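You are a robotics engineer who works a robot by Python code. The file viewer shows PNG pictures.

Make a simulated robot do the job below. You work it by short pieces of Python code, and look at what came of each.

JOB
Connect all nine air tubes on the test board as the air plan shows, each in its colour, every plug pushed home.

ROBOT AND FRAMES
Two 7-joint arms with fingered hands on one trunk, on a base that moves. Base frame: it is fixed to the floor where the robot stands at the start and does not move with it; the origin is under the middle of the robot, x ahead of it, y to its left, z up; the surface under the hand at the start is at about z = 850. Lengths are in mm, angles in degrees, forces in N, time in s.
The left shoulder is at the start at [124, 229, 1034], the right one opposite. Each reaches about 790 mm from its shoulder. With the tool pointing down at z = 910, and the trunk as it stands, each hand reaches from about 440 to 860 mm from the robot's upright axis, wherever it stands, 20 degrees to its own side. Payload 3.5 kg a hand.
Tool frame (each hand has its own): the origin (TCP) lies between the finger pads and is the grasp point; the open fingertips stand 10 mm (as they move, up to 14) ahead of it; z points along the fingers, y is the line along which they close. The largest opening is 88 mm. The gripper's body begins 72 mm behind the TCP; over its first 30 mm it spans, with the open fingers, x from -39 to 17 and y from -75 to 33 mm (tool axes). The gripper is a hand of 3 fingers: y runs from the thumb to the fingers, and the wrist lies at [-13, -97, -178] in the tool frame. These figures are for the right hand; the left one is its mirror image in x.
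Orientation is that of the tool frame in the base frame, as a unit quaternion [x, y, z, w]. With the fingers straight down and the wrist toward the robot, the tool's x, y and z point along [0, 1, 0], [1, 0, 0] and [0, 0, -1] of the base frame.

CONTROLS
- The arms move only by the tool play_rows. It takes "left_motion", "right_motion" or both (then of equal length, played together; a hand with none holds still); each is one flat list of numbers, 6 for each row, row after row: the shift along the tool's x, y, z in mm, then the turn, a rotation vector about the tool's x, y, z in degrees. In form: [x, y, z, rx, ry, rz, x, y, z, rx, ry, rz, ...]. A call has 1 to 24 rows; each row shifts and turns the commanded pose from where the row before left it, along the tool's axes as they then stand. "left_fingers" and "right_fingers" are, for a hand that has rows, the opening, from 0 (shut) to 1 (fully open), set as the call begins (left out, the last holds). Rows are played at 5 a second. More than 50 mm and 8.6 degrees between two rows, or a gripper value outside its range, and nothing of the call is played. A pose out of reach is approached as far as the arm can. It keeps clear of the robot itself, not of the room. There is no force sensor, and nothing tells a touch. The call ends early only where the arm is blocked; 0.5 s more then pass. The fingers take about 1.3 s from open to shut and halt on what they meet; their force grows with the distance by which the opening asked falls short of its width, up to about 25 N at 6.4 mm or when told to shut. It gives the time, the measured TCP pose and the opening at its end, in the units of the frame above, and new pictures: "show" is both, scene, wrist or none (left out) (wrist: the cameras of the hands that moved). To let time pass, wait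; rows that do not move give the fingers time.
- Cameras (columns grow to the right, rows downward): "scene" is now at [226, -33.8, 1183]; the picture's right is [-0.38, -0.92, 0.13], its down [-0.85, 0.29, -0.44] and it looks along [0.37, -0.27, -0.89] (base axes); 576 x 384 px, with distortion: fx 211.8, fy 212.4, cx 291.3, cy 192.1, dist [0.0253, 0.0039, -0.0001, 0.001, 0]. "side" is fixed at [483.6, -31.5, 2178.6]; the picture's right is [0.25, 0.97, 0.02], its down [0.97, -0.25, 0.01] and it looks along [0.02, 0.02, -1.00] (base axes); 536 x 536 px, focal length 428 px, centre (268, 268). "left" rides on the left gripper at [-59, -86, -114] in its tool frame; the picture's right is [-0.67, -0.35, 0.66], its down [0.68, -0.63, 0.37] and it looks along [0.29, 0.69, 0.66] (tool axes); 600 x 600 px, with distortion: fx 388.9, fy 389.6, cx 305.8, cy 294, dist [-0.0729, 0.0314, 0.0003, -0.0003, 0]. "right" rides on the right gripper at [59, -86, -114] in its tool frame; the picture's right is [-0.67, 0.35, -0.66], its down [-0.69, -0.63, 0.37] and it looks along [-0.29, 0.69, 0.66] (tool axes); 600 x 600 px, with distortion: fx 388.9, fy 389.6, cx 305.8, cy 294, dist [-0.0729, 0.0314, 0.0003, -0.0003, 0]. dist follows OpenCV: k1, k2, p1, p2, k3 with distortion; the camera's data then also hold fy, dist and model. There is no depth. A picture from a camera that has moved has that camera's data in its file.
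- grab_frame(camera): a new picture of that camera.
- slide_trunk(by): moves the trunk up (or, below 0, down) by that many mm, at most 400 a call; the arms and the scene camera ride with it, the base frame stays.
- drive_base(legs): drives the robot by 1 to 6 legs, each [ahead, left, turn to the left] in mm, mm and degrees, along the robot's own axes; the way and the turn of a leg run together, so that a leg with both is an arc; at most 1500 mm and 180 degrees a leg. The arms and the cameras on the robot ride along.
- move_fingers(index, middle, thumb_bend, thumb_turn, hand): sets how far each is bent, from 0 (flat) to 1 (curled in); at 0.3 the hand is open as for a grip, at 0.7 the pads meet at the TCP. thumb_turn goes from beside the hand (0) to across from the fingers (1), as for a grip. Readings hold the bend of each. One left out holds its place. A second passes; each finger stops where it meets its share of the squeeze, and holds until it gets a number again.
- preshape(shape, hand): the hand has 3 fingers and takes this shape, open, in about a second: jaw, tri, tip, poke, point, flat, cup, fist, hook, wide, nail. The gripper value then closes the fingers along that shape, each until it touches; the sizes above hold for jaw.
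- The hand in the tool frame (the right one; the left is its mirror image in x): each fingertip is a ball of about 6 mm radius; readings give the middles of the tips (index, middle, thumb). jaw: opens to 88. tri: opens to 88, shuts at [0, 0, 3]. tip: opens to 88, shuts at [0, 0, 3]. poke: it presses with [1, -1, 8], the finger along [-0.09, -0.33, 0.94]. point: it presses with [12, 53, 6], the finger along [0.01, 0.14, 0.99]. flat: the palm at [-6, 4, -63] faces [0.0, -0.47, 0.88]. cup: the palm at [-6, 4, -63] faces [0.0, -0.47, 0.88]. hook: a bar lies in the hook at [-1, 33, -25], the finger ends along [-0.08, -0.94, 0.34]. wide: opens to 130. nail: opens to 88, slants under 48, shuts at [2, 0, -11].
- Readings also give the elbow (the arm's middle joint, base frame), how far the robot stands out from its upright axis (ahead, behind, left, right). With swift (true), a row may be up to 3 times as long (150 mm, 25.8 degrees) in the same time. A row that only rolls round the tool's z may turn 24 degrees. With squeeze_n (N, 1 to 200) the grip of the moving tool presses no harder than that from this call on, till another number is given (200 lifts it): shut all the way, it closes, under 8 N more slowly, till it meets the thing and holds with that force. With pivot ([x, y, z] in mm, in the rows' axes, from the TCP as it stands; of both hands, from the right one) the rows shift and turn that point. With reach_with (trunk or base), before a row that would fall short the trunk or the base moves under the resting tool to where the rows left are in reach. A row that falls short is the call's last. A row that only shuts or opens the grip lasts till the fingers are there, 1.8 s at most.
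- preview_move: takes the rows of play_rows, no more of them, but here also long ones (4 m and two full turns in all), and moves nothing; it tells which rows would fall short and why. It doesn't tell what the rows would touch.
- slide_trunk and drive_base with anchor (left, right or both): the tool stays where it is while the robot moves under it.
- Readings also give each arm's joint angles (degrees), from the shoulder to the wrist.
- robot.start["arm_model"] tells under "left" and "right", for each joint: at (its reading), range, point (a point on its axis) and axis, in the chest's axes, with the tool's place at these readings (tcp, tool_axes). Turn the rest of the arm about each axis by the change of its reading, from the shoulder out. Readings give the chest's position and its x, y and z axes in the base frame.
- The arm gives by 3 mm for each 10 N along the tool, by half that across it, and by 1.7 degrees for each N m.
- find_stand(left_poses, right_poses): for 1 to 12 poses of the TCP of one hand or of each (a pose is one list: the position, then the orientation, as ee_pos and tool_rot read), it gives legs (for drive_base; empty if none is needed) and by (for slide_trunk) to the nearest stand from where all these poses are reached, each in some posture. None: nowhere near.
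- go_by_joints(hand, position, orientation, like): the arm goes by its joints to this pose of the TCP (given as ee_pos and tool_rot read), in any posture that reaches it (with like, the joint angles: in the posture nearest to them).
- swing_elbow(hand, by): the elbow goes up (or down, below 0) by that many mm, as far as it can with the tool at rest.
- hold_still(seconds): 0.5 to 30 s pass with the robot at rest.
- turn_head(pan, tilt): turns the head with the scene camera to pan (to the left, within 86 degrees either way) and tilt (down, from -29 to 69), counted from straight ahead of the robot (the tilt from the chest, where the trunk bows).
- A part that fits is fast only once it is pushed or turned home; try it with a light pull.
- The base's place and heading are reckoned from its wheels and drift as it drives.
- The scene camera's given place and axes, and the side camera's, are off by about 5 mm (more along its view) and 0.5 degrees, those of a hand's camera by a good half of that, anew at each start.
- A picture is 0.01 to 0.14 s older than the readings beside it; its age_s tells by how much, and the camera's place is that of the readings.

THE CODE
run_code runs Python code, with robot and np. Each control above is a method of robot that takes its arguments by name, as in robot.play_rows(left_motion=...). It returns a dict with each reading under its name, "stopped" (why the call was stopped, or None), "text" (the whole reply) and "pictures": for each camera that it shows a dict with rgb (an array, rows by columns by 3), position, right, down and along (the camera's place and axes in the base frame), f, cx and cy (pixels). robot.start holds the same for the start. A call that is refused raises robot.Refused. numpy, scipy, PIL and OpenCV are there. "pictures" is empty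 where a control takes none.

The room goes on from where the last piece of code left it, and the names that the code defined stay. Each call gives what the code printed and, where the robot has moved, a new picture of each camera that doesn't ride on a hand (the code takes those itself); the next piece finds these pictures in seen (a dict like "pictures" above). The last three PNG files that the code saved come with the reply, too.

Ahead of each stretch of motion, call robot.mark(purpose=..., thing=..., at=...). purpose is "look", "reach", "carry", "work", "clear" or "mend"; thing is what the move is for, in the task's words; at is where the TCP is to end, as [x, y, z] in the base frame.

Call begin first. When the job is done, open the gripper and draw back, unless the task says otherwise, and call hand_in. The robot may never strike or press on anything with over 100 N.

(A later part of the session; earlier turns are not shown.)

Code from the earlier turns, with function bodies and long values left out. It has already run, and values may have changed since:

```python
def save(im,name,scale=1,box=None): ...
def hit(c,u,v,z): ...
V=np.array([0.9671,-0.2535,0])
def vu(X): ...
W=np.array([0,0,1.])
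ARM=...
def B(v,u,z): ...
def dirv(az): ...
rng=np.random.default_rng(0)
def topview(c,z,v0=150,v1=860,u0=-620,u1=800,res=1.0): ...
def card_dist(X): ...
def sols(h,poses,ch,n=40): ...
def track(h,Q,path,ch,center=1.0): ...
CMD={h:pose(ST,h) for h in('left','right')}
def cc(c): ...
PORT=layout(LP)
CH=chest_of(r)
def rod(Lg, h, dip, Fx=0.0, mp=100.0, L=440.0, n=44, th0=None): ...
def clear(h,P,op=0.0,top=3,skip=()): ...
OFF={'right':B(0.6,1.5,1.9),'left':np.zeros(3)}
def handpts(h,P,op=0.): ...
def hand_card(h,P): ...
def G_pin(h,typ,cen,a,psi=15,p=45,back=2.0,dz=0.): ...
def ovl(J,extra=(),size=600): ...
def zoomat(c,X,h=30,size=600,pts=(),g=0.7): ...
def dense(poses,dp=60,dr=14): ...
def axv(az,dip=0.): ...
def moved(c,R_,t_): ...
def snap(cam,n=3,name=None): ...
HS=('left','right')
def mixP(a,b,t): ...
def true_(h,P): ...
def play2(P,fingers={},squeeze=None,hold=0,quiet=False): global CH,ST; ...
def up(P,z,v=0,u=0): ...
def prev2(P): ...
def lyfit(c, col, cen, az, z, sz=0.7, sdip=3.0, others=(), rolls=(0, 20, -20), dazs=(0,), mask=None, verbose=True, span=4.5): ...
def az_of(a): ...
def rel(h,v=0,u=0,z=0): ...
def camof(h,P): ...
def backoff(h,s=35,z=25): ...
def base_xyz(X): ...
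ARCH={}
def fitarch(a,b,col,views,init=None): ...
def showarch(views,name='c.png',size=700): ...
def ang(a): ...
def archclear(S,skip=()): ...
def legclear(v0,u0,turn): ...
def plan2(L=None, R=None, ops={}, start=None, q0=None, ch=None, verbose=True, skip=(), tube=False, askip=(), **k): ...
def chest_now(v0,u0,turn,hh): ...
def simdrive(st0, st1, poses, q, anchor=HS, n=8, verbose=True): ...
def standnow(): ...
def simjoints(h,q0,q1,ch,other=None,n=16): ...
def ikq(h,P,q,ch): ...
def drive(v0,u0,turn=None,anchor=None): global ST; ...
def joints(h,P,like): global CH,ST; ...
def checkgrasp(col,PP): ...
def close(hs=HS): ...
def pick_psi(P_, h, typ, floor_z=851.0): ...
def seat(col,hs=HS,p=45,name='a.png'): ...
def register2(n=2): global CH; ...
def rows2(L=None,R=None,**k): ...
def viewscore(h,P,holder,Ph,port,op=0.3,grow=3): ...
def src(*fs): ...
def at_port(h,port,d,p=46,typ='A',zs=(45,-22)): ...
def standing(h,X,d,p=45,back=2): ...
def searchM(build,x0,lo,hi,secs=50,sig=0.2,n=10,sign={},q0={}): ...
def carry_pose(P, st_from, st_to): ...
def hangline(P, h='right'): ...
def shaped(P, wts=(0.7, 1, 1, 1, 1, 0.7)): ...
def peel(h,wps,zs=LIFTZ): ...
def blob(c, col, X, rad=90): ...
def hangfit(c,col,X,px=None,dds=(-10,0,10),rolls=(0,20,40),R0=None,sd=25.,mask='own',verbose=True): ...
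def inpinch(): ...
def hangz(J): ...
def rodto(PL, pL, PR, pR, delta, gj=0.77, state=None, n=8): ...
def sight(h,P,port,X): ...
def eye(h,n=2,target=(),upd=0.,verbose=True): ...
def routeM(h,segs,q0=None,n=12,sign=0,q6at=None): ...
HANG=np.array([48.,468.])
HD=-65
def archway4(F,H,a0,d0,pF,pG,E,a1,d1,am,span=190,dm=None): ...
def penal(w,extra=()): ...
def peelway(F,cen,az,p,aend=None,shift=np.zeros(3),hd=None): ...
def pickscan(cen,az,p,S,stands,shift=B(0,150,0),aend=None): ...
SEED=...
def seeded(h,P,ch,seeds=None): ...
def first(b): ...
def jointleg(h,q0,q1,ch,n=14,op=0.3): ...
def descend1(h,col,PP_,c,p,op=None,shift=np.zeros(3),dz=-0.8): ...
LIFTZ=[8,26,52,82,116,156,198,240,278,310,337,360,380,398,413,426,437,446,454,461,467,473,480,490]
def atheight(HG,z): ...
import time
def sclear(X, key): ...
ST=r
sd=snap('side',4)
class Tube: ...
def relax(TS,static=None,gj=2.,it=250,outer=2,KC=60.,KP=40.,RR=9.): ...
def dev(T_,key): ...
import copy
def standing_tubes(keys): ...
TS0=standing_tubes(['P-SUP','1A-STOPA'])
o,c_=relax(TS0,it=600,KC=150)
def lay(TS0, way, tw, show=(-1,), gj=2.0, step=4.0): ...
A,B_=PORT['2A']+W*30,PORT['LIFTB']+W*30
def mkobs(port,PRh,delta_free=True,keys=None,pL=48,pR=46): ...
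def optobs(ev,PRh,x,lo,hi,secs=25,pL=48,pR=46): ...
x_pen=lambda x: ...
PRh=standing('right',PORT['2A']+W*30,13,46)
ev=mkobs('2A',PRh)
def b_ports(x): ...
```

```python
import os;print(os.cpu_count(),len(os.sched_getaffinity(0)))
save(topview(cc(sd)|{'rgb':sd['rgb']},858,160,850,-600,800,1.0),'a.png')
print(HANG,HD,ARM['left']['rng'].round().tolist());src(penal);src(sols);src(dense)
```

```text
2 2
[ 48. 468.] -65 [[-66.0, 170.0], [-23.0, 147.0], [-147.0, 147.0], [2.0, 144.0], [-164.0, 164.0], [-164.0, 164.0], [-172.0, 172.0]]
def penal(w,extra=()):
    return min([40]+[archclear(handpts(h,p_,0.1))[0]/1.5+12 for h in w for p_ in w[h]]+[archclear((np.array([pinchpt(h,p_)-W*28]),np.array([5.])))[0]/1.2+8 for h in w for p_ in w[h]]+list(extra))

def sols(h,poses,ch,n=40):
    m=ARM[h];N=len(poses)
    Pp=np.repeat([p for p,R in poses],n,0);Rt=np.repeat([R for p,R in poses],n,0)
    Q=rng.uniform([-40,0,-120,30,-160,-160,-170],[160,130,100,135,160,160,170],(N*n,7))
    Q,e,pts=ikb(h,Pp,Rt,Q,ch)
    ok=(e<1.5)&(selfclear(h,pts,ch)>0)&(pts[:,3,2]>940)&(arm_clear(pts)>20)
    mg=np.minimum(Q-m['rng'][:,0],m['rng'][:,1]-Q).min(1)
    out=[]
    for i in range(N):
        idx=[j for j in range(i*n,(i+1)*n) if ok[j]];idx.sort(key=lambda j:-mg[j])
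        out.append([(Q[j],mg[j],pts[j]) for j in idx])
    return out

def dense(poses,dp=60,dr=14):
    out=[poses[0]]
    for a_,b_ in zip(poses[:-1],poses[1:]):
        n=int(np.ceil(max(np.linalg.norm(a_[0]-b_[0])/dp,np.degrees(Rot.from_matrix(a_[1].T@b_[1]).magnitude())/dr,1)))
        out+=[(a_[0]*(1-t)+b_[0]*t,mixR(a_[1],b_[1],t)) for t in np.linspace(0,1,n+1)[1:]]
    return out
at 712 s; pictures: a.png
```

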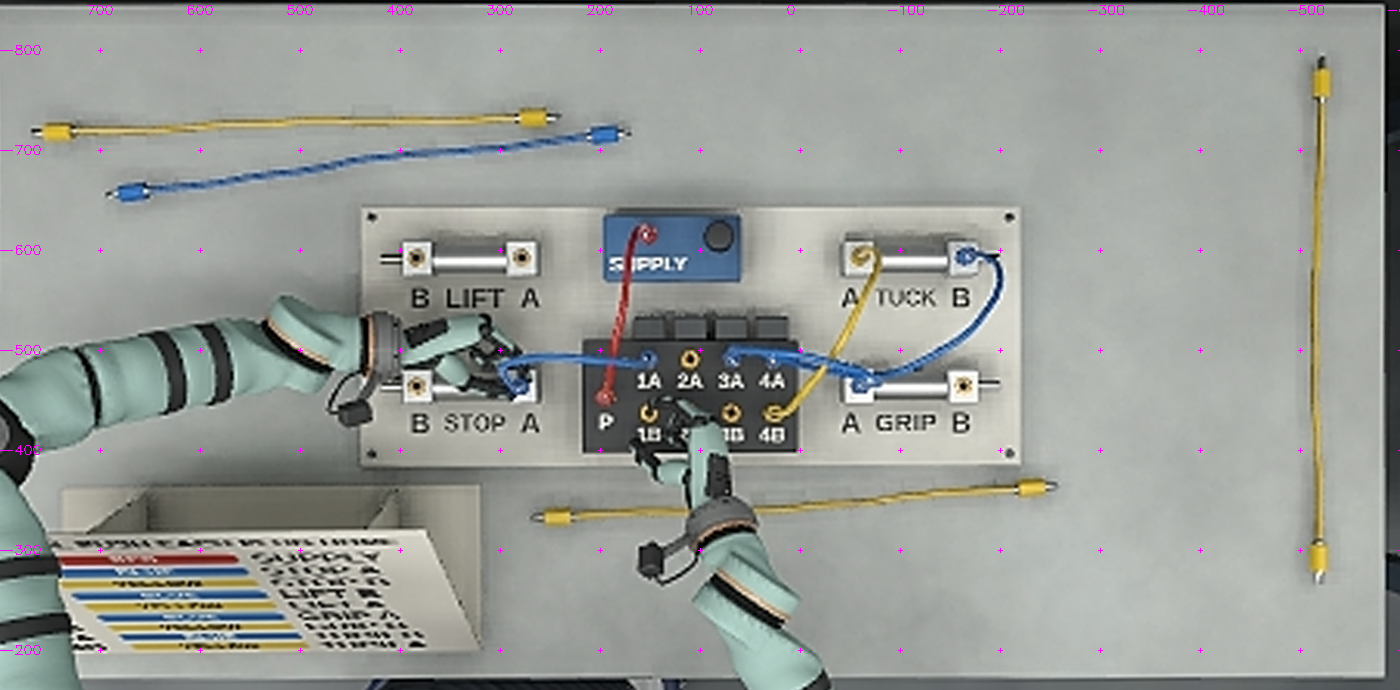

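```python
cenb=B(657,668,858.5)
def mkb(cen,az,p,de,PO,ports,dL,dR,hh=200):
    G0=G_pin('left','A',cen,axv(az),10,p);rp,lp=ports
    def b(x,parts=False):
        u0,t,hv,hu,hz,a0,am,sv,su,ae,ev_,eu,a1,dd,ub,tb,mv,mu,mz,md=x;S_=(-46,u0,t,hh);SB=(-46,ub,tb,hh);H=B(hv,hu,hz);E=B(ev_,eu,1190);d1=a1-de+dd
        w=archway4('left',H,a0,a0-de,(p+8,p+4),46,E,a1,d1,am,span=200,dm=am-de+dd/2);gr=standing('right',H,a0-de,46);pre=(gr[0]-dirv(a0-de)*35+W*12,gr[1])
        top=G_pin('left','A',H+dirv(a0)*HANG[0]+W*HANG[1],axv(a0,HD),0,p+4,2,0);pw=peelway('left',cen,az,p,ae,B(sv,su,0),-50)
        col=np.array([H+W*z for z in range(-30,260,20)])
        pen=penal({'left':w['left'],'right':[pre,gr]+w['right']},[archclear((col,np.full(len(col),8.)))[0]/2,(card_dist(col).min()-8)/2,clear('right',gr,0.3,1)[0][1]/2])
        f={'left':[standing('left',B(mv,mu,mz),md,50),PO,standing('left',PORT[lp]+W*75,dL,48)]+at_port('left',lp,dL,48),'right':[standing('right',PORT[rp]+B(-35,0,200),dR)]+at_port('right',rp,dR)}
        pen-=0.01*abs(ub-u0)+0.05*abs(tb-t)
        if parts: return dict(S=S_,SB=SB,H=H,pw=pw,top=top,pre=pre,gr=gr,w=w,G0=G0,a0=a0,d0=a0-de,f=f,E=E,a1=a1,d1=d1,am=am)
        return {'left':[(S_,[up(G0,35),G0]+pw+[top]+w['left']),(SB,f['left'])],'right':[(S_,[pre,gr]+w['right']),(SB,f['right'])]},pen
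    return b
POb=standing('left',B(590,259,985),-138,54)
bb=mkb(cenb,95,42,60,POb,('2A','LIFTB'),-120,14)
lo=[150,-55,400,50,1160,45,45,-60,-250,50,380,0,45,-15,340,-45,500,230,1050,-140];hi=[400,-10,640,400,1200,105,95,30,100,100,520,300,90,15,470,-15,620,360,1200,-100]
xb=[260,-38,500,200,1165,70,68,0,-50,85,430,60,68,0,420,-30,560,290,1110,-120]
t0=time.time();best=searchM(first(bb),xb,lo,hi,secs=55);print(time.time()-t0)
```

```text
138 tries; score 6 [266, -26, 509, 204, 1173, 68, 68, 12, -73, 90, 442, 168, 56, -2, 416, -40, 502, 314, 1050, -114] pen 10 (mg,ez,card,self,err,q2,q6,arch)
   left [14, 123, 11, 67, 30, 60, 5, 125, 68] [65, 69, -100, 58, 69, -69, 63] -> [53, 86, -37, 89, 146, -65, 33]
   right [10, 184, 79, 77, 30, 5, 25, 139, 130] [106, 5, -71, 79, 92, -133, -152] -> [122, 9, -88, 81, 116, -130, -134]
55.990805864334106
at 712 s; pictures: none, as the robot has not moved
```

```python
import multiprocessing as mp
def psearch(build,x0,lo,hi,secs=50,sig=0.15,n=10,sign={},q0={},rounds=3):
    # searchM on both cores
    global rng
    x=np.array(x0,float)
    for r in range(rounds):
        pipes=[]
        for k in range(2):
            rd,wr=os.pipe();pid=os.fork()
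            if pid==0:
                try:
                    import io,contextlib,pickle
                    rng=np.random.default_rng(int(time.time()*1e3)%2**31+k*77)
                    with contextlib.redirect_stdout(io.StringIO()): b_=searchM(build,x,lo,hi,secs/rounds,sig,n,sign,q0)
                    os.write(wr,pickle.dumps((b_[0],b_[2].tolist())))
                finally: os._exit(0)
            os.close(wr);pipes.append((rd,pid))
        import pickle;R_=[]
        for rd,pid in pipes: R_.append(pickle.loads(os.read(rd,65536)));os.close(rd);os.waitpid(pid,0)
        x=np.array(max(R_,key=lambda t:t[0])[1])
    return searchM(build,x,lo,hi,0.01,sig,n,sign,q0)
bb=mkb(cenb,95,42,0,POb,('2A','LIFTB'),-120,14)
lo=[150,-55,400,50,1160,35,35,-60,-250,50,380,0,40,-35,340,-45,500,230,1050,-140];hi=[400,-10,640,400,1200,95,90,30,100,100,520,300,90,5,470,-15,620,360,1200,-100]
xb=[266,-38,480,110,1165,55,52,0,-70,88,420,40,54,-5,420,-30,540,290,1090,-112]
best=searchM(first(bb),xb,lo,hi,secs=55,sig=0.12)
```

```text
130 tries; score 8 [179, -38, 469, 103, 1170, 59, 51, 0, 53, 90, 416, 0, 40, -13, 452, -34, 540, 271, 1136, -128] pen 30 (mg,ez,card,self,err,q2,q6,arch)
   left [14, 126, 14, 101, 30, 29, 5, 131, 147] [27, 88, -67, 61, 62, -57, 55] -> [115, 20, 125, 81, -11, -144, -5]
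   right [16, 108, 166, 99, 30, 10, 30, 151, 111] [79, 9, -46, 91, 65, -84, 118] -> [73, 6, -40, 103, 60, -125, 156]
at 712 s; pictures: none, as the robot has not moved
```

```python
for p in(38,46):
    print('p',p);pickscan(cenb,95,p,'',[(-46,u0,t,hh) for u0 in(200,260,320,380) for t in(-25,-35,-45,-55) for hh in(200,)],shift=B(0,-30,0),aend=90)
```

```text
p 38
   (24, (260, -35, 200), [35, 133, 24, 200, 30, 125, 26, 135], [57, 82, -101, 68, 66, -69, 70])
   (24, (260, -45, 200), [24, 145, 36, 202, 30, 144, 30, 135], [42, 94, -95, 75, 65, -64, 76])
   (19, (200, -45, 200), [19, 146, 37, 195, 30, 144, 44, 135], [54, 93, -120, 68, 64, -47, 74])
   (12, (320, -55, 200), [12, 156, 45, 180, 30, 155, 25, 135], [34, 101, -95, 84, 67, -65, 86])
   (8, (380, -55, 200), [11, 125, 20, 170, 30, 136, 8, 135], [-8, 89, -28, 85, 66, -91, 82])
   (5, (200, -55, 200), [5, 151, 41, 163, 30, 153, 56, 135], [41, 99, -123, 70, 60, -36, 84])
   (4, (260, -55, 200), [4, 151, 41, 159, 30, 155, 46, 135], [3, 101, -68, 79, 63, -57, 81])
p 46
   (29, (200, -35, 200), [36, 139, 29, 206, 30, 133, 43, 142], [58, 86, -109, 62, 71, -49, 60])
   (18, (200, -45, 200), [18, 150, 41, 192, 30, 149, 49, 142], [45, 97, -107, 68, 68, -41, 67])
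   (18, (260, -25, 200), [37, 130, 18, 181, 30, 105, 32, 142], [72, 68, -115, 57, 76, -59, 62])
   (18, (320, -45, 200), [27, 153, 42, 210, 30, 146, 18, 142], [54, 94, -103, 80, 70, -64, 79])
   (13, (320, -55, 200), [13, 165, 51, 182, 30, 160, 29, 142], [45, 104, -108, 84, 67, -54, 85])
   (11, (380, -25, 200), [22, 120, 11, 166, 30, 91, 13, 142], [68, 59, -95, 60, 74, -82, 71])
   (9, (380, -55, 200), [18, 162, 49, 198, 30, 157, 9, 142], [45, 101, -99, 88, 71, -66, 88])
at 712 s; pictures: none, as the robot has not moved
```

```python
def topscan(S_,cen,az,p,Hs,a0s,shift=B(0,-30,0),de=0):
    ch=chest_now(*S_);G0=G_pin('left','A',cen,axv(az),10,p);out=[]
    pw=peelway('left',cen,az,p,88,shift,-50);r0=routeM('left',[(S_,[up(G0,35),G0]+pw[:-1])],n=14);q=r0['ends'][0];print(r0['det'],r0['Q0'],r0['Q'])
    for H in Hs:
      for a0 in a0s:
        top=G_pin('left','A',H+dirv(a0)*HANG[0]+W*HANG[1],axv(a0,HD),0,p+4,2,0);mid=mixP(pw[-1],top,0.35);mid=(np.r_[mid[0][:2],1540.],mid[1])
        rl=routeM('left',[(S_,[pw[-2],pw[-1],mid,top])],q0=q);gr=standing('right',H,a0-de,46);rr=routeM('right',[(S_,[gr,gr])],q0=seeded('right',gr,ch))
        out.append((min(rl['s'],rr['s']),vu(H).round().astype(int).tolist(),a0,rl['det'][:8],rl['Q'],round(rr['s']),rr['Q']))
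    out.sort(key=lambda o:-o[0])
    for o in out[:8]: print('  ',round(o[0]),*o[1:])
for S_ in((-46,250,-38,200),):
    topscan(S_,cenb,95,42,[B(v_,u_,1170) for v_ in(450,520,590) for u_ in(20,120,220,320)],(45,60,75,90))
```

```text
Traceback (most recent call last):
  File "code457", line 12, in <module>
    topscan(S_,cenb,95,42,[B(v_,u_,1170) for v_ in(450,520,590) for u_ in(20,120,220,320)],(45,60,75,90))
    ~~~~~~~^^^^^^^^^^^^^^^^^^^^^^^^^^^^^^^^^^^^^^^^^^^^^^^^^^^^^^^^^^^^^^^^^^^^^^^^^^^^^^^^^^^^^^^^^^^^^^
  File "code457", line 3, in topscan
    pw=peelway('left',cen,az,p,88,shift,-50);r0=routeM('left',[(S_,[up(G0,35),G0]+pw[:-1])],n=14);q=r0['ends'][0];print(r0['det'],r0['Q0'],r0['Q'])
                                                                                                    ~~^^^^^^^^
TypeError: 'NoneType' object is not subscriptable
at 712 s; pictures: none, as the robot has not moved
```

```python
SEED['left'].append([57,82,-101,68,66,-69,70])
def topscan(S_,cen,az,p,Hs,a0s,shift=B(0,-30,0),de=0,ntop=8):
    ch=chest_now(*S_);G0=G_pin('left','A',cen,axv(az),10,p);out=[]
    pw=peelway('left',cen,az,p,88,shift,-50);r0=routeM('left',[(S_,[up(G0,35),G0]+pw[:-1])],q0=seeded('left',up(G0,35),ch));q=r0['ends'][0];print(r0['det'],r0['Q0'],r0['Q'])
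    for H in Hs:
      for a0 in a0s:
        top=G_pin('left','A',H+dirv(a0)*HANG[0]+W*HANG[1],axv(a0,HD),0,p+4,2,0);mid=mixP(pw[-1],top,0.35);mid=(np.r_[mid[0][:2],1540.],mid[1])
        rl=routeM('left',[(S_,[pw[-2],pw[-1],mid,top])],q0=q);gr=standing('right',H,a0-de,46);rr=routeM('right',[(S_,[gr,gr])],q0=seeded('right',gr,ch))
        out.append((min(rl['s'],rr['s']),vu(H).round().astype(int).tolist(),a0,rl['det'][:8],rl['Q'],round(rr['s']),rr['Q']))
    out.sort(key=lambda o:-o[0])
    for o in out[:ntop]: print('  ',round(o[0]),*o[1:])
for S_ in((-46,250,-38,200),):
    topscan(S_,cenb,95,42,[B(v_,u_,1170) for v_ in(450,520,590) for u_ in(20,120,220,320)],(45,60,75,90))
```

```text
[40, 140, 30, 209, 30, 135, 31, 138, 119] [53, 88, -99, 70, 67, -62, 70] [62, 103, -81, 95, 58, -124, 64]
   24 [520, 120, 1170] 45 [33, 189, 76, 103, 30, 80, 24, 148] [119, 48, -59, 72, 42, -116, -10] 25 [117, 14, -96, 73, 75, -45, 145]
   21 [520, 20, 1170] 45 [30, 189, 76, 68, 30, 45, 21, 148] [127, 26, -68, 36, 34, -98, -12] 30 [89, 19, -60, 72, 67, -64, 117]
   15 [520, 120, 1170] 60 [24, 189, 76, 93, 30, 68, 15, 148] [121, 40, -61, 59, 37, -126, -7] 28 [105, 16, -81, 68, 83, -41, 109]
   9 [520, 220, 1170] 60 [27, 189, 76, 110, 30, 95, 18, 148] [115, 58, -53, 82, 44, -134, -8] 9 [120, 4, -95, 64, 85, -34, 125]
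   9 [450, 220, 1170] 45 [19, 189, 76, 72, 30, 103, 10, 148] [117, 62, -49, 99, 64, -143, 0] 9 [107, 8, -75, 89, 68, -80, 161]
   9 [520, 220, 1170] 75 [18, 189, 76, 114, 30, 84, 9, 148] [115, 50, -53, 71, 36, -143, -7] 9 [111, 4, -86, 56, 109, -32, 79]
   8 [450, 120, 1170] 45 [17, 189, 76, 85, 30, 77, 8, 148] [121, 46, -56, 81, 53, -136, -1] 27 [88, 17, -60, 95, 63, -85, 144]
   8 [520, 120, 1170] 75 [17, 189, 76, 77, 30, 52, 8, 148] [124, 31, -64, 38, 30, -128, -6] 25 [103, 14, -80, 57, 116, -37, 63]
at 712 s; pictures: none, as the robot has not moved
```

```python
_routeM=routeM
def routeM(h,segs,q0=None,n=12,sign=0,q6at=None):
    return _routeM(h,segs,seeded(h,segs[0][1][0],chest_now(*segs[0][0])) if q0 is None and USESEED else q0,n,sign,q6at)
USESEED=True
lo=[180,-50,440,0,1165,30,30,-30,-120,60,380,-40,35,-30,340,-45,500,230,1050,-140];hi=[330,-25,600,200,1200,70,75,20,30,100,520,200,80,5,470,-15,620,360,1200,-100]
xb=[250,-38,520,70,1170,47,47,0,-30,86,430,0,50,-3,420,-30,540,290,1090,-112]
t0=time.time();best=psearch(first(bb),xb,lo,hi,secs=54,sig=0.15);print(time.time()-t0)
```

```text
1 tries; score 29 [243, -36, 520, 107, 1175, 44, 44, 8, 4, 85, 442, 26, 62, -3, 409, -40, 537, 275, 1116, -120] pen 27 (mg,ez,card,self,err,q2,q6,arch)
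   left [33, 139, 28, 95, 30, 77, 24, 150, 69] [65, 84, -116, 68, 69, -58, 70] -> [30, 80, -5, 106, 114, -66, 69]
   right [28, 175, 145, 105, 30, 30, 87, 143, 58] [109, 24, -84, 84, 71, -58, 145] -> [91, 38, -67, 94, 79, -55, 112]
59.531336069107056
at 712 s; pictures: none, as the robot has not moved
```

```python
best=psearch(bb,best[2],lo,hi,secs=54,sig=0.15)
```

```text
1 tries; score -15 [277, -37, 526, 104, 1175, 36, 45, 7, -33, 69, 464, 12, 65, -13, 418, -40, 535, 268, 1105, -120] pen 28 (mg,ez,card,self,err,q2,q6,arch)
   left [16, 47, -16, 76, 30, 65, 25, 132, 65] [66, 84, -116, 71, 70, -63, 74] -> [14, 43, 4, 78, 102, -62, 23]
   right [9, 70, 63, 79, 30, 8, 62, 69, 68] [109, 24, -85, 83, 72, -64, 152] -> [59, 3, -59, 57, 15, -65, 148]
at 712 s; pictures: none, as the robot has not moved
```

```python
best=psearch(bb,best[2],lo,hi,secs=54,sig=0.15)
```

```text
1 tries; score 3 [275, -35, 517, 73, 1191, 36, 71, -11, -31, 75, 471, 195, 71, -10, 393, -30, 500, 257, 1101, -105] pen 30 (mg,ez,card,self,err,q2,q6,arch)
   left [9, 142, 33, 59, 30, 54, 0, 118, 34] [79, 76, -136, 68, 76, -55, 75] -> [70, 65, -110, 69, 27, 33, 107]
   right [15, 46, 63, 64, 30, 13, 39, 69, 79] [86, 23, -52, 87, 65, -89, 139] -> [45, 6, -44, 72, 7, -76, 144]
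at 712 s; pictures: none, as the robot has not moved
```

```python
xb=[245,-36,520,105,1175,45,46,5,-10,86,442,26,60,-3,420,-30,537,275,1116,-120];FB=bb(xb,True);S1=FB['S'];S0=standnow();print(S0,legclear(*S1[:3]))
P0={h:true_(h,CMD[h]) for h in HS};q0={h:ST[h+'_joint angles'] for h in HS}
WR=(FB['gr'][0]-dirv(FB['d0'])*75+W*12,FB['gr'][1]);WRn=carry_pose(WR,S1,S0);print(vu(WR[0]),vu(WRn[0]))
Lb=backoff('left',30,22);Lc=up(backoff('left',70,70),0,25,30)
Rm=standing('right',B(400,150,1020),60,46)
P,info,q1=plan2([Lb,Lc],[Rm,WRn],ops={'left':0.3,'right':0.3},skip=('plugSTOPA',))
pre=up(FB['G0'],70);qp=seeded('left',pre,chest_now(*S1));print(qp.round())
pren=carry_pose(pre,S1,S0)
for q in qp[-1:]:
    simjoints('left',q1['left'],q,CH);print(jointleg('left',q1['left'],q,CH).round())
    simdrive(S0,S1,{'left':pren,'right':WRn},{'left':q,'right':q1['right']},anchor=())
```

```text
(np.float64(-44.5), np.float64(384.2), np.float64(-34.928162268939396), 202.0) 188
[ 465.5   50.3 1190.6] [ 470.5  199.  1192.6]
   left {'err': 0.0, 'mg': 46, 'ez': 1196, 'card': 43, 'self': 270, 'clear': ('thumb/stop', 14.6, 1), 'q': [66, 81, -100, 84, 11, 48, 106], 'arch': (13, '1A-STOPA', 1), 'archend': 101}
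   right {'err': 0.0, 'mg': 39, 'ez': 1075, 'card': 145, 'self': 166, 'clear': ('index/plugP', 45.4, 1), 'q': [77, 16, -43, 93, 62, -92, 128], 'arch': (26, 'P-SUP', 5), 'archend': 71}
   {'gap': (114, 0), 'rows': 8}
[[  83.   84. -138.   72.   74.  -54.   71.]
 [  68.   89. -113.   73.   70.  -62.   68.]
 [  69.   89. -115.   73.   71.  -62.   68.]
 [  57.   90.  -97.   73.   69.  -66.   66.]
 [  59.   90. -100.   73.   69.  -66.   66.]]
   joints: arch,clear,card,self,gap,ez,wall [101, 36, 79, 293, 999, 1242, 134] tcp [[538, 361, 983], [617, 410, 942], [678, 494, 912], [706, 602, 898], [696, 714, 902], [654, 810, 928]]
[101.  79. 135.  80. -13.  19. 293.]
   drive (mg,card,arch,clear,err) {'left': [50, 71, 237, 67, 0], 'right': [37, 183, 70, 250, 0]} leg 171
at 712 s; pictures: none, as the robot has not moved
```

```python
robot.mark(purpose='clear',thing='blue plug in STOP A',at=base_xyz(Lc[0]))
rows2([rel('left',0,0,-1)],None,fingers={'left':0.29},hold=2,quiet=True);print(ST['left_grip_width'])
P,info,q1=plan2([Lb,Lc],[Rm,WRn],ops={'left':0.3,'right':0.3},skip=('plugSTOPA',),verbose=False)
if prev2(P):
    play2(P)
    pre=up(FB['G0'],100);qp=ikq('left',pre,[68,89,-113,73,70,-62,68],chest_now(*S1));pren=carry_pose(pre,S1,S0)
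    m=jointleg('left',ST['left_joint angles'],qp,CH);print(qp.round(),m.round());simjoints('left',ST['left_joint angles'],qp,CH)
    if m[[0,1,2,3,6]].min()>30 and m[4]>-15:
        robot.mark(purpose='reach',thing='blue tube for 2A - LIFT B',at=base_xyz(FB['G0'][0]))
        OFF['left']=np.array([-0.3,-1,1.]);joints('left',pren,qp)
        drive(*S1[:3]);print(standnow())
```

```text
25.2
every row is in reach
left vu [536.7 358.9 983.9] meas-cmd(vu) [-2.1 -3.3  0.3] rot [ 0.1  0.1 -0. ] w 25.1 q [  73   81 -109   85   17   48  101] elbow [ 422.3  668.4 1256.4] t 715.8 stopped: None
right vu [ 471.8  196.9 1192.3] meas-cmd(vu) [-5.8 -7.8  9.4] rot [0.6 0.4 0.2] w 27.3 q [ 80  19 -46  94  64 -88 130] elbow [ 104.2  -13.2 1188.2] t 715.8 stopped: None
[  71.   93. -112.   76.   72.  -66.   65.] [ 99.  88. 137.  82.   7.   9. 289.]
   joints: arch,clear,card,self,gap,ez,wall [99, 44, 88, 289, 999, 1255, 136] tcp [[535, 362, 986], [614, 413, 948], [675, 499, 924], [704, 606, 917], [695, 717, 928], [654, 813, 958]]
left vu [650.2 815.7 960.9] meas-cmd(vu) [-1.  -1.6 -0.5] rot [-0.2 -0.2  0.1] w 25.1 q [  68   95 -108   77   70  -66   65] elbow [ 382.6  726.7 1282.4] t 718.0 stopped: None
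leg [  80. -114.   -1.] now (array([-44.1, 244.7]), np.float64(-36.22816226893939)) None | time_s: 719.9
(np.float64(-44.1), np.float64(244.7), np.float64(-36.22816226893939), 204.0)
at 720 s; pictures: scene, side
```

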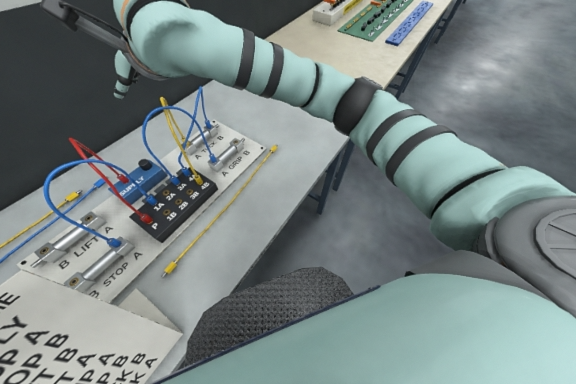

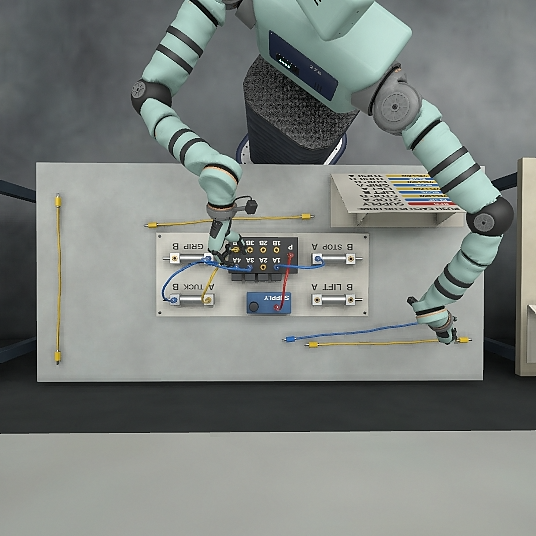

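```python
print(register2());sc=snap('scene',4);sd=snap('side',4);cr=eye('right',3)
fitarch('1A','STOPA','b',[sd,sc,cr],ARCH['1A-STOPA']['X']);fitarch('P','SUP','r',[sd,sc,cr],ARCH['P-SUP']['X']);showarch([sd,sc,cr])
G0=FB['G0'];P,info,_=plan2([up(G0,38)],None,dp=25)
if prev2(P):
    play2(P);c=eye('left',3);PP_=lyfit(c,'b',cenb,95,858.4,mask='own',dazs=(0,));save(np.hstack([ovl(PP_),c['rgb']]),'a.png')
```

```text
too few ports 3
False
right fix by 2A LIFTA GRIPB true-cmd [-6.9 -3.9 10. ]
1A STOPA cost 140 apex [ 486.   203.1 1110.9]
P SUP cost 225 apex [ 529.7  160.7 1110.6]
   left {'err': 0.0, 'mg': 42, 'ez': 1233, 'card': 68, 'self': 308, 'clear': ('index/table', 35.8, 4), 'q': [54, 87, -98, 69, 66, -62, 68], 'arch': (235, '1A-STOPA', 4), 'archend': 235}
   {'gap': (317, 0), 'rows': 4}
every row is in reach
left vu [659.  663.5 896.3] meas-cmd(vu) [ 1.3 -1.6 -1.1] rot [ 0.2  0.  -0.1] w 25.1 q [  61   86 -109   70   68  -60   70] elbow [ 404.6  554.6 1246.6] t 721.9 stopped: None
left fix by  true-cmd [-0.8 -1.8  0.1]
plug [658.3 659.8 858.5] az 97.4 dip -0.4 corner 1 support [0.92, 0.92, 0.89] med 0.11
at 722 s; pictures: scene, side, a.png
```

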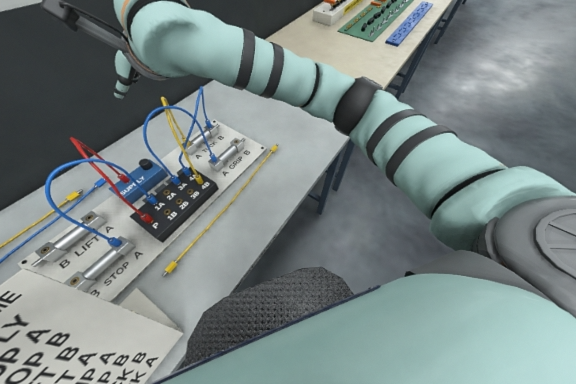

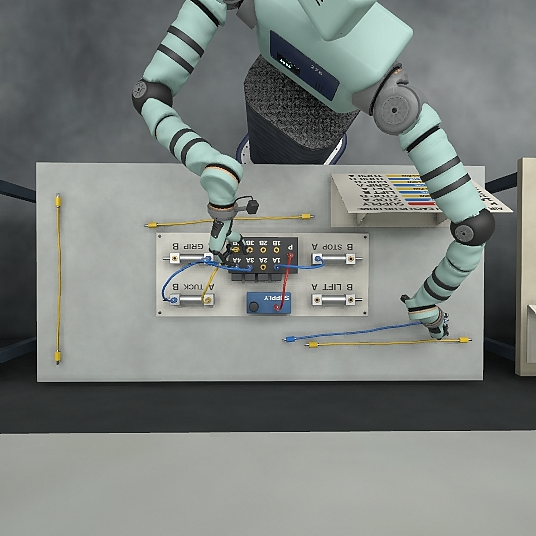

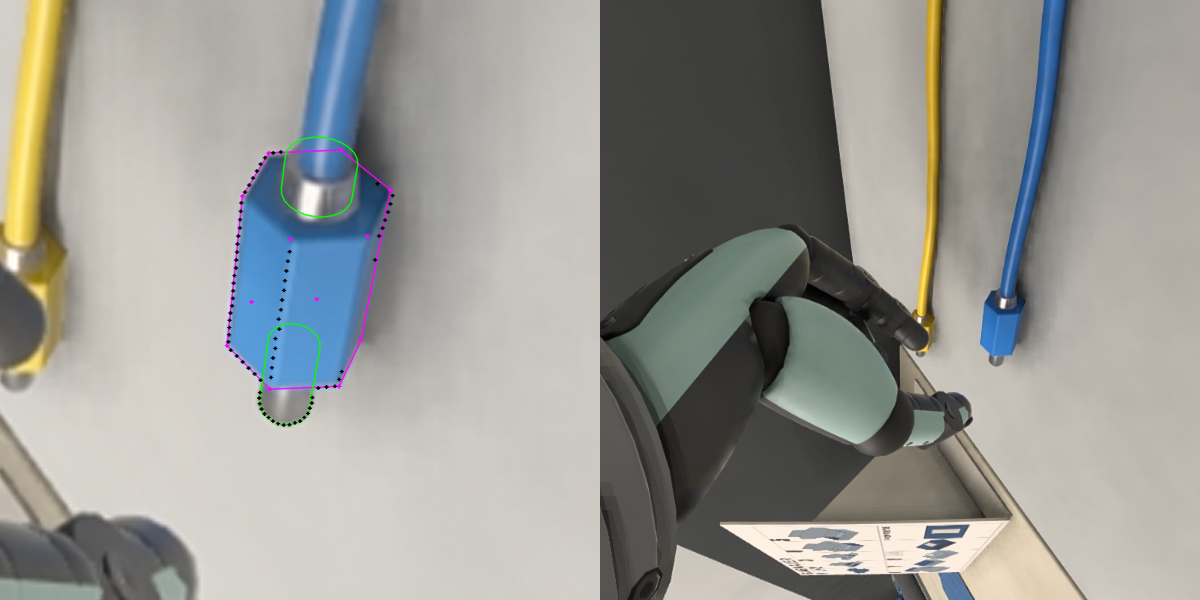

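```python
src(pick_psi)
G_=descend1('left','b',PP_,c,42)
P,info,_=plan2([up(G_,13),G_],None,dp=18)
if prev2(P):
    play2(P);out=checkgrasp('b',{'left':PP_})
```

```text
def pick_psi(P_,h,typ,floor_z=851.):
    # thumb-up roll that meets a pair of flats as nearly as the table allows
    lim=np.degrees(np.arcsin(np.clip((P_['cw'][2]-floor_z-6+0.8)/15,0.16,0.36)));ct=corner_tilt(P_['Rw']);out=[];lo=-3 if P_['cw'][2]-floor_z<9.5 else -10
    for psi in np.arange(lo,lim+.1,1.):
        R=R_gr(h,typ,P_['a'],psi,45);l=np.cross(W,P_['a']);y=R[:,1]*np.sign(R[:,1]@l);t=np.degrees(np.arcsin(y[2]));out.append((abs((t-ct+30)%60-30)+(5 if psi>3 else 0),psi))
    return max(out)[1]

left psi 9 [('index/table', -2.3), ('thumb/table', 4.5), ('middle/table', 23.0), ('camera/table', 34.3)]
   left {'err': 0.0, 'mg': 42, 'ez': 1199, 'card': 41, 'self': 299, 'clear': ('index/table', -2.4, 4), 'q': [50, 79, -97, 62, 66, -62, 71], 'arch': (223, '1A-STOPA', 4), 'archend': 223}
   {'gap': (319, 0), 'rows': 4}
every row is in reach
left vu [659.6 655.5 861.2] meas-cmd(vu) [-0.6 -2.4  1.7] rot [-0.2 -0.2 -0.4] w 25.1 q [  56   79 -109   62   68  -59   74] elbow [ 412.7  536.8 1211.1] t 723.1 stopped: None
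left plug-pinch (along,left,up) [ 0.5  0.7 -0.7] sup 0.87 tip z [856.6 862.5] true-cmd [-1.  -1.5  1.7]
at 723 s; pictures: scene, side, a.png
```

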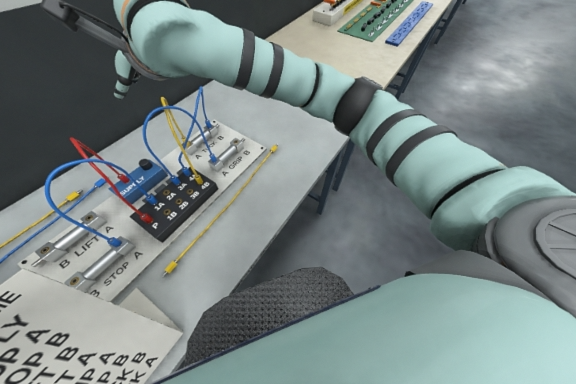

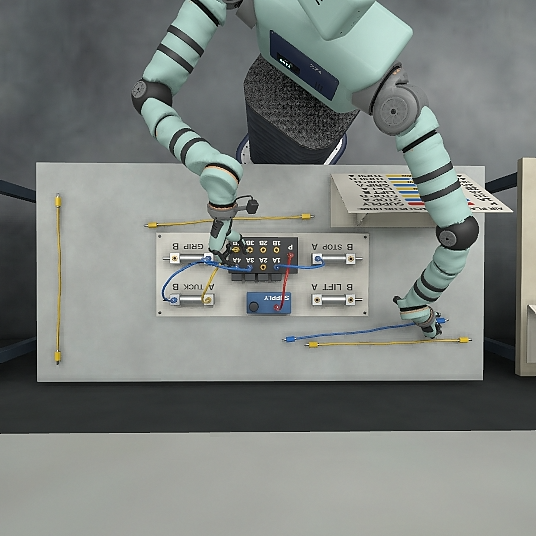

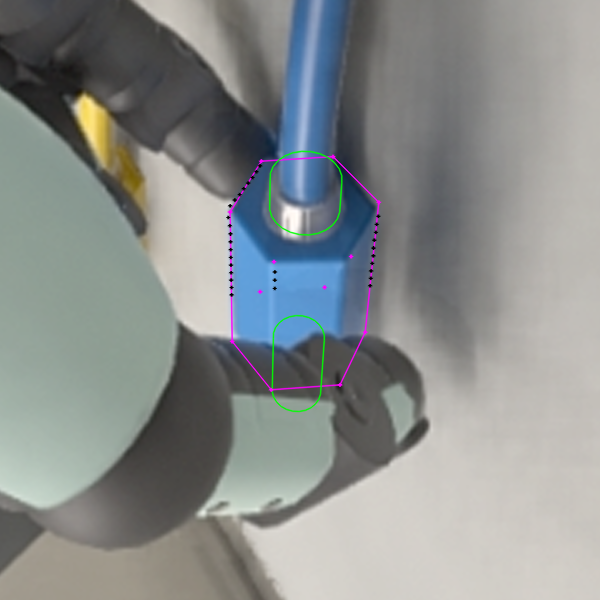

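```python
print(close(('left',)));Is=seat('b',('left',),42);inpinch()
for hgt,dp_ in((22,0),(100,-14),(210,-30),(340,-46),(430,-50),(600,-50),(600,-65)): r_=rod(150,hgt,dp_);print(hgt,dp_,round(r_['M']/1e3),round(r_['x'][-1]),round(r_['z'][-1]))
```

```text
left tips [[0.7, 11.1, 2.9], [-0.2, -10.4, 0.6]] apart 21.6 w 9.4
True
left pads off their flats (deg) [-22.  -5.] along [-0.1 -2.9] pitch 41 sup 0.85
left centre-pinch in tool [0.5 0.  1.1] along 1.2 yaw 1.2
22 0 15 457 0
100 -14 20 440 0
210 -30 23 390 -1
340 -46 20 296 -1
430 -50 24 144 -1
600 -50 34 75 157
600 -65 22 48 148
at 725 s; pictures: scene, side, a.png
```

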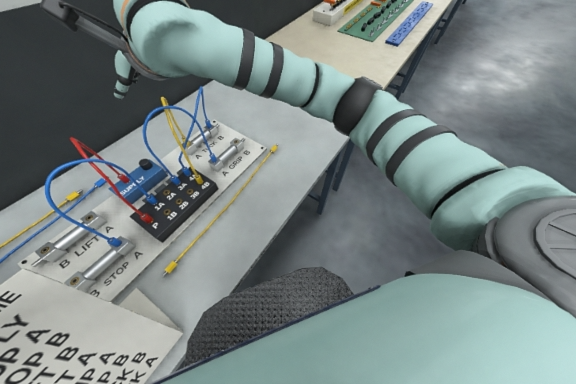

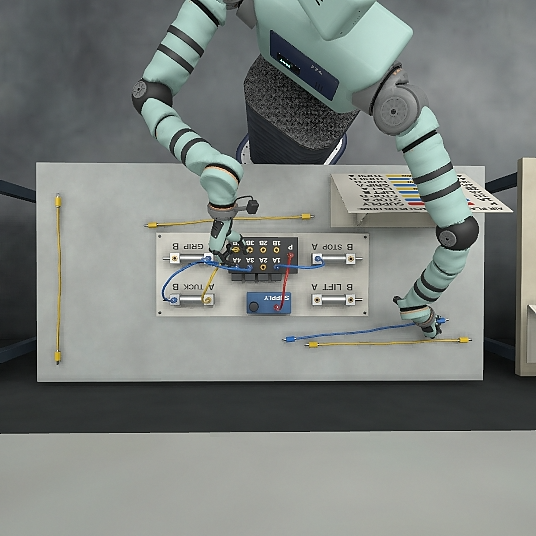

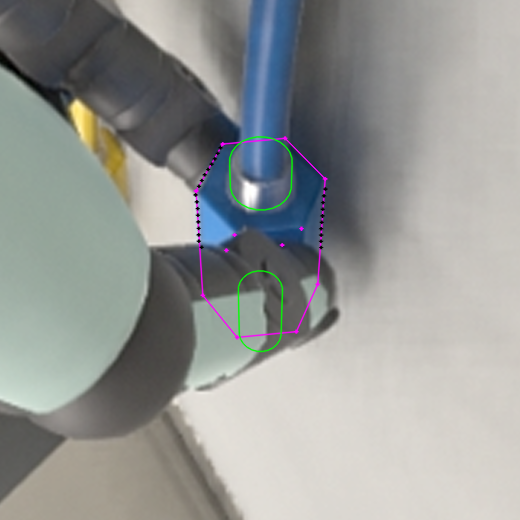

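```python
cen=PP_['cw'];w1=peelway('left',cen,97,41,86,B(14,-10,0),-50)
Pk=peel('left',w1,LIFTZ)
T=track('left',ST['left_joint angles'],Pk['left'][1:],CH);print(T['Q'][0].round(),T['card'],T['err'],T['mg'])
print([o[0] for o in hangline({'left':Pk['left'][::3]},'left')])
robot.mark(purpose='carry',thing='blue tube for 2A - LIFT B',at=base_xyz(FB['top'][0]))
Pa={'left':Pk['left'][:5]}
if prev2(Pk): play2(Pa);print(ST['left_fingertips']);Is=seat('b',('left',),42);inpinch()
```

```text
[  72.  110.  -70.   94.   44. -106.   31.] [51.99657867] [9.18651457e-13] [37.21432625]
[[716, 164, 857], [718, 196, 858], [707, 264, 847], [691, 342, 831], [675, 435, 819], [670, 578, 814], [669, 579, 835], [668, 580, 858]]
every row is in reach
left vu [662.1 654.  941.4] meas-cmd(vu) [-1.  -1.1  0.3] rot [ 0.1  0.1 -0.4] w 9.9 q [  65   85 -111   74   63  -79   83] elbow [ 407.8  550.1 1251.2] t 725.9 stopped: None
[[0.7, 11.1, 2.9], [6.7, -1.6, -48.7], [-1.4, -10.1, 1.9]]
left pads off their flats (deg) [-10.  -3.] along [ 4.2 -2. ] pitch 40 sup 0.83
left centre-pinch in tool [-1.1 -0.5 -0.6] along -1.2 yaw 11.2
at 727 s; pictures: scene, side, a.png
```

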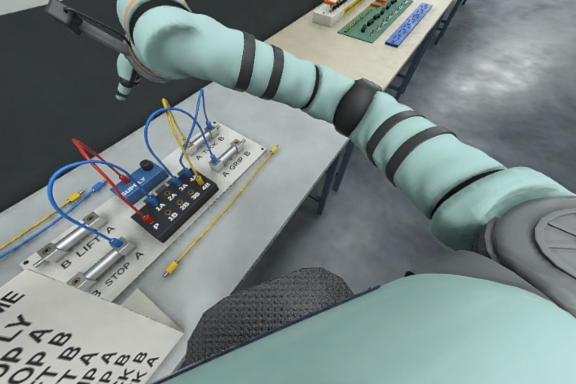

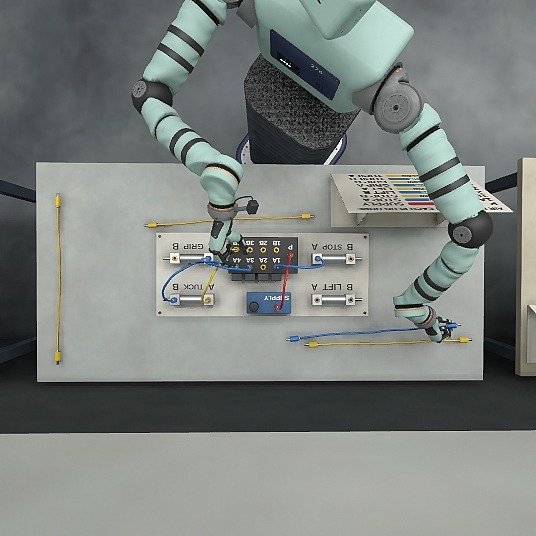

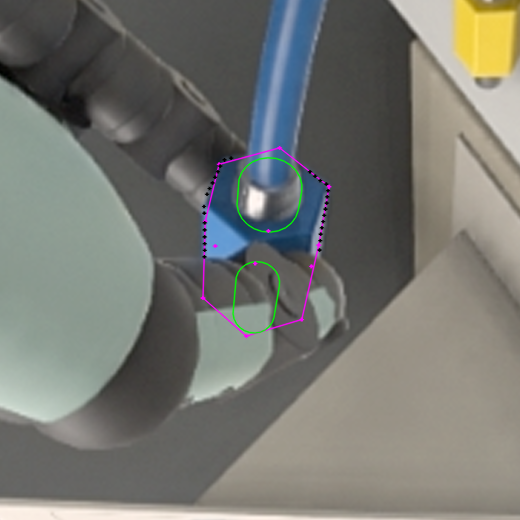

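```python
Pb={'left':[true_('left',CMD['left'])]+Pk['left'][5:]}
play2(Pb,fingers={'left':0},squeeze=15);print(ST['left_fingertips']);Is=seat('b',('left',),44);inpinch()
pl=Is['left']['p'];H=B(520,105,1175);a0=45
top=G_pin('left','A',H+dirv(a0)*HANG[0]+W*HANG[1],axv(a0,HD),0,pl+2,2,0)
m1=G_pin('left','A',B(645,540,1560),axv(72,-56),0,pl,2,0);m2=G_pin('left','A',B(600,370,1650),axv(58,-62),0,pl,2,0)
P,info,q1=plan2([m1,m2,top],None,dp=34);Pc=shaped(P);print(len(Pc['left']));print(hangline({'left':Pc['left'][::2]},'left'));prev2(Pc)
```

```text
left vu [ 671.4  647.5 1346.6] meas-cmd(vu) [-1.5  0.  -0.8] rot [ 0.2 -0.1 -0. ] w 10.4 q [  94  111  -92   95   43 -106   31] elbow [ 328.   617.6 1335.5] t 731.6 stopped: None
[[0.7, 11.1, 2.9], [6.7, -1.6, -48.7], [-1.3, -12.3, 3.3]]
left pads off their flats (deg) [-12. -10.] along [ 0.4 -2.3] pitch 51 sup 0.88
left centre-pinch in tool [0.7 0.  1. ] along 1.2 yaw 3.5
   left {'err': 0.0, 'mg': 37, 'ez': 1336, 'card': 162, 'self': 123, 'clear': ('camera/lift', 377.8, 1), 'q': [125, 42, -62, 61, 48, -116, -6], 'arch': (292, '1A-STOPA', 1), 'archend': 303}
   {'gap': (151, 21), 'rows': 21}
27
[([666, 576, 866], 357, 558), ([660, 560, 896], 340, 539), ([648, 533, 946], 310, 508), ([635, 499, 1004], 274, 470), ([619, 461, 1054], 233, 427), ([602, 416, 1095], 189, 377), ([584, 364, 1125], 145, 322), ([566, 309, 1144], 105, 263), ([549, 249, 1152], 72, 202), ([532, 187, 1152], 41, 141), ([519, 134, 1150], 41, 90), ([511, 103, 1149], 63, 63), ([509, 94, 1149], 66, 56)]
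every row is in reach
at 735 s; pictures: scene, side, a.png
```

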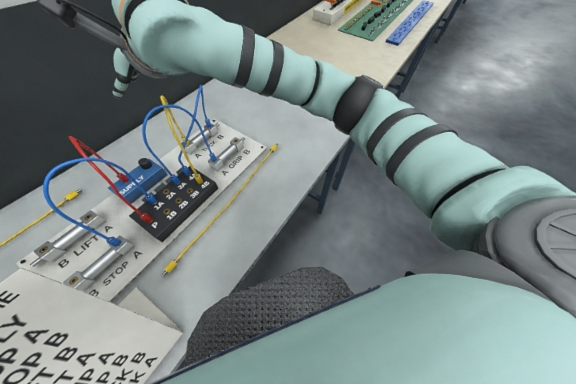

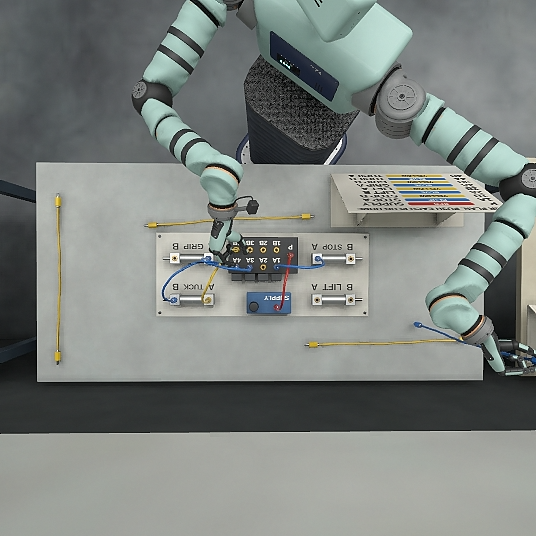

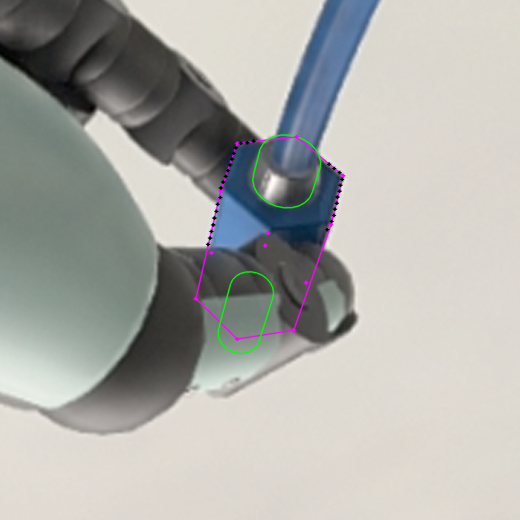

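```python
play2(Pc);print(ST['left_fingertips'])
Is=seat('b',('left',),52);inpinch();JU=Is['left'];Xh=hangz(JU);print('expected',vu(Xh))
cr=eye('right',1);save(np.hstack([cr['rgb'],zoomat(cr,Xh,120,600)]),'b.png');print(ST['time_s'])
```

```text
left vu [ 551.3  137.4 1640.7] meas-cmd(vu) [-0.7 -0.4  0.1] rot [ 0.1 -0.1 -0.1] w 9.6 q [ 132   46  -76   63   59 -114    0] elbow [ 347.3  313.5 1462.3] t 746.2 stopped: None
[[-0.2, 12.0, 3.7], [6.7, -1.6, -48.7], [-1.3, -10.7, 2.0]]
left pads off their flats (deg) [-2. -7.] along [-0.1 -2. ] pitch 59 sup 0.83
left centre-pinch in tool [ 0.8 -0.1  0.2] along 0.8 yaw 0.2
expected [ 525.3  114.4 1169.6]
right fix by 2A LIFTA GRIPB true-cmd [-7.1 -2.6 10.2]
746.2
at 751 s; pictures: scene, side, a.png, b.png
```

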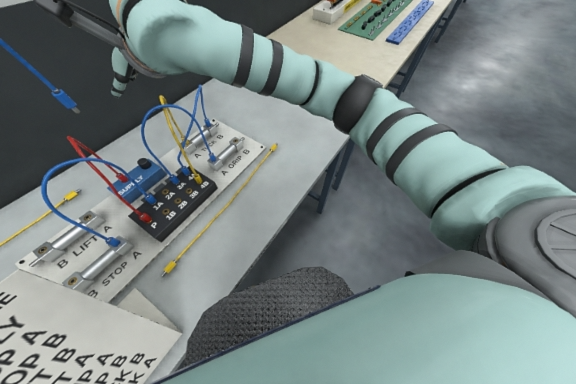

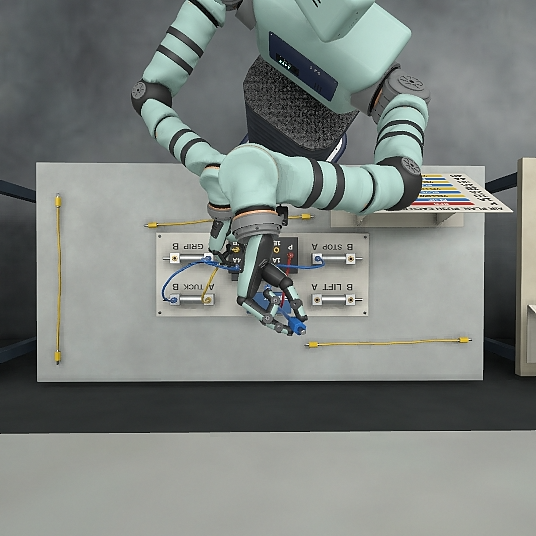

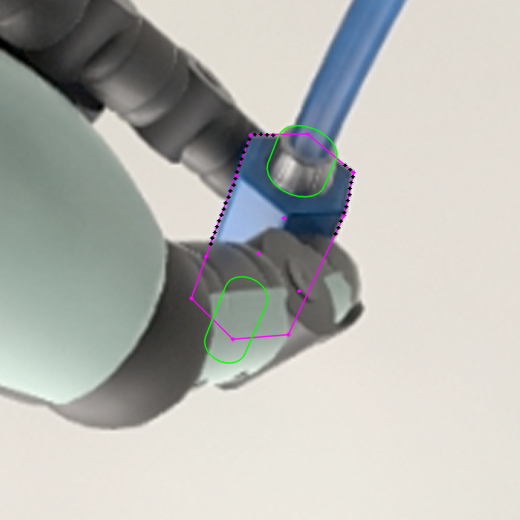

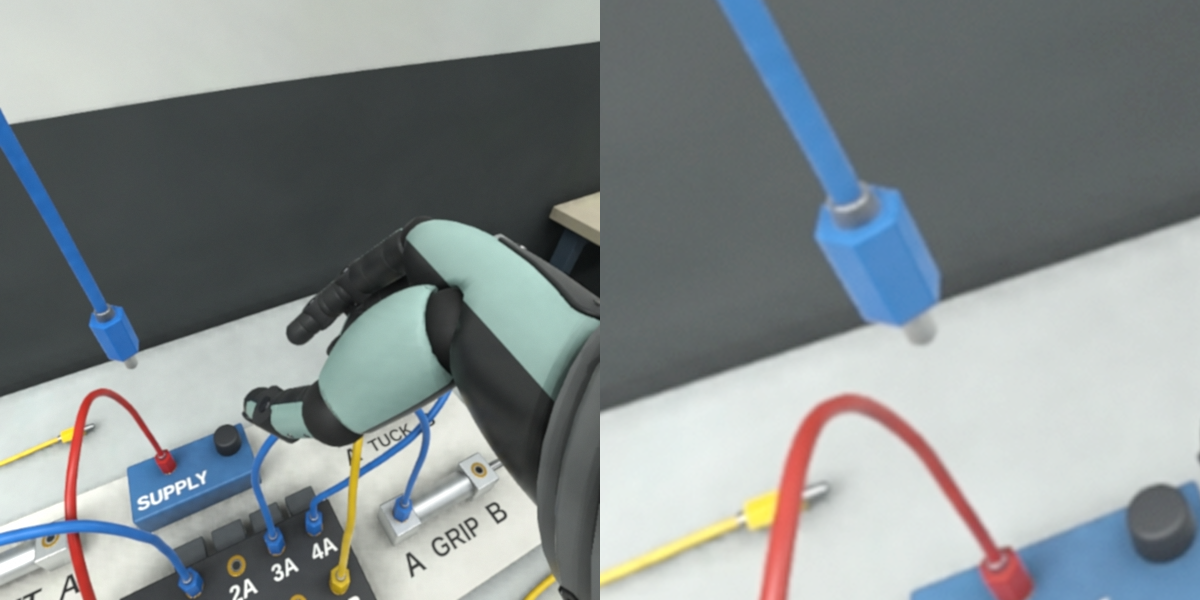

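```python
offR=cr['tool'][0]-snap('right',1)['tool'][0]
def watch(h,col,X,n=8):
    o=[]
    for i in range(n):
        c=moved(snap(h,1),np.eye(3),offR);px=blob(c,col,X,70);o.append((c,px))
    Q=np.array([vu(hit(cc(c),*px,X[2])) for c,px in o]);print(Q[:,:2].round(1).tolist(),'mean',Q.mean(0).round(1),'sd',Q.std(0).round(1));return o,Q
o,Q=watch('right','b',Xh+W*2,10)
HG=hangfit(o[-1][0],'b',B(*Q[-1]),px=o[-1][1]);print(vu(atheight(HG,Xh[2]+2)));save(ovl(HG),'a.png')
```

```text
[[542.1, 108.1], [533.6, 115.8], [536.1, 115.0], [535.4, 117.5], [531.2, 124.2], [534.7, 117.4], [534.2, 119.8], [533.7, 119.6], [533.6, 119.6], [533.5, 119.6]] mean [ 534.8  117.7 1171.6] sd [2.7 4.  0. ]
hanging plug [ 533.8  119.7 1174.4] lean [ 0.6 -0.6] corner az 48 sup 0.90 med 0.14 dist 219
[ 537.   120.5 1171.6]
at 761 s; pictures: a.png
```

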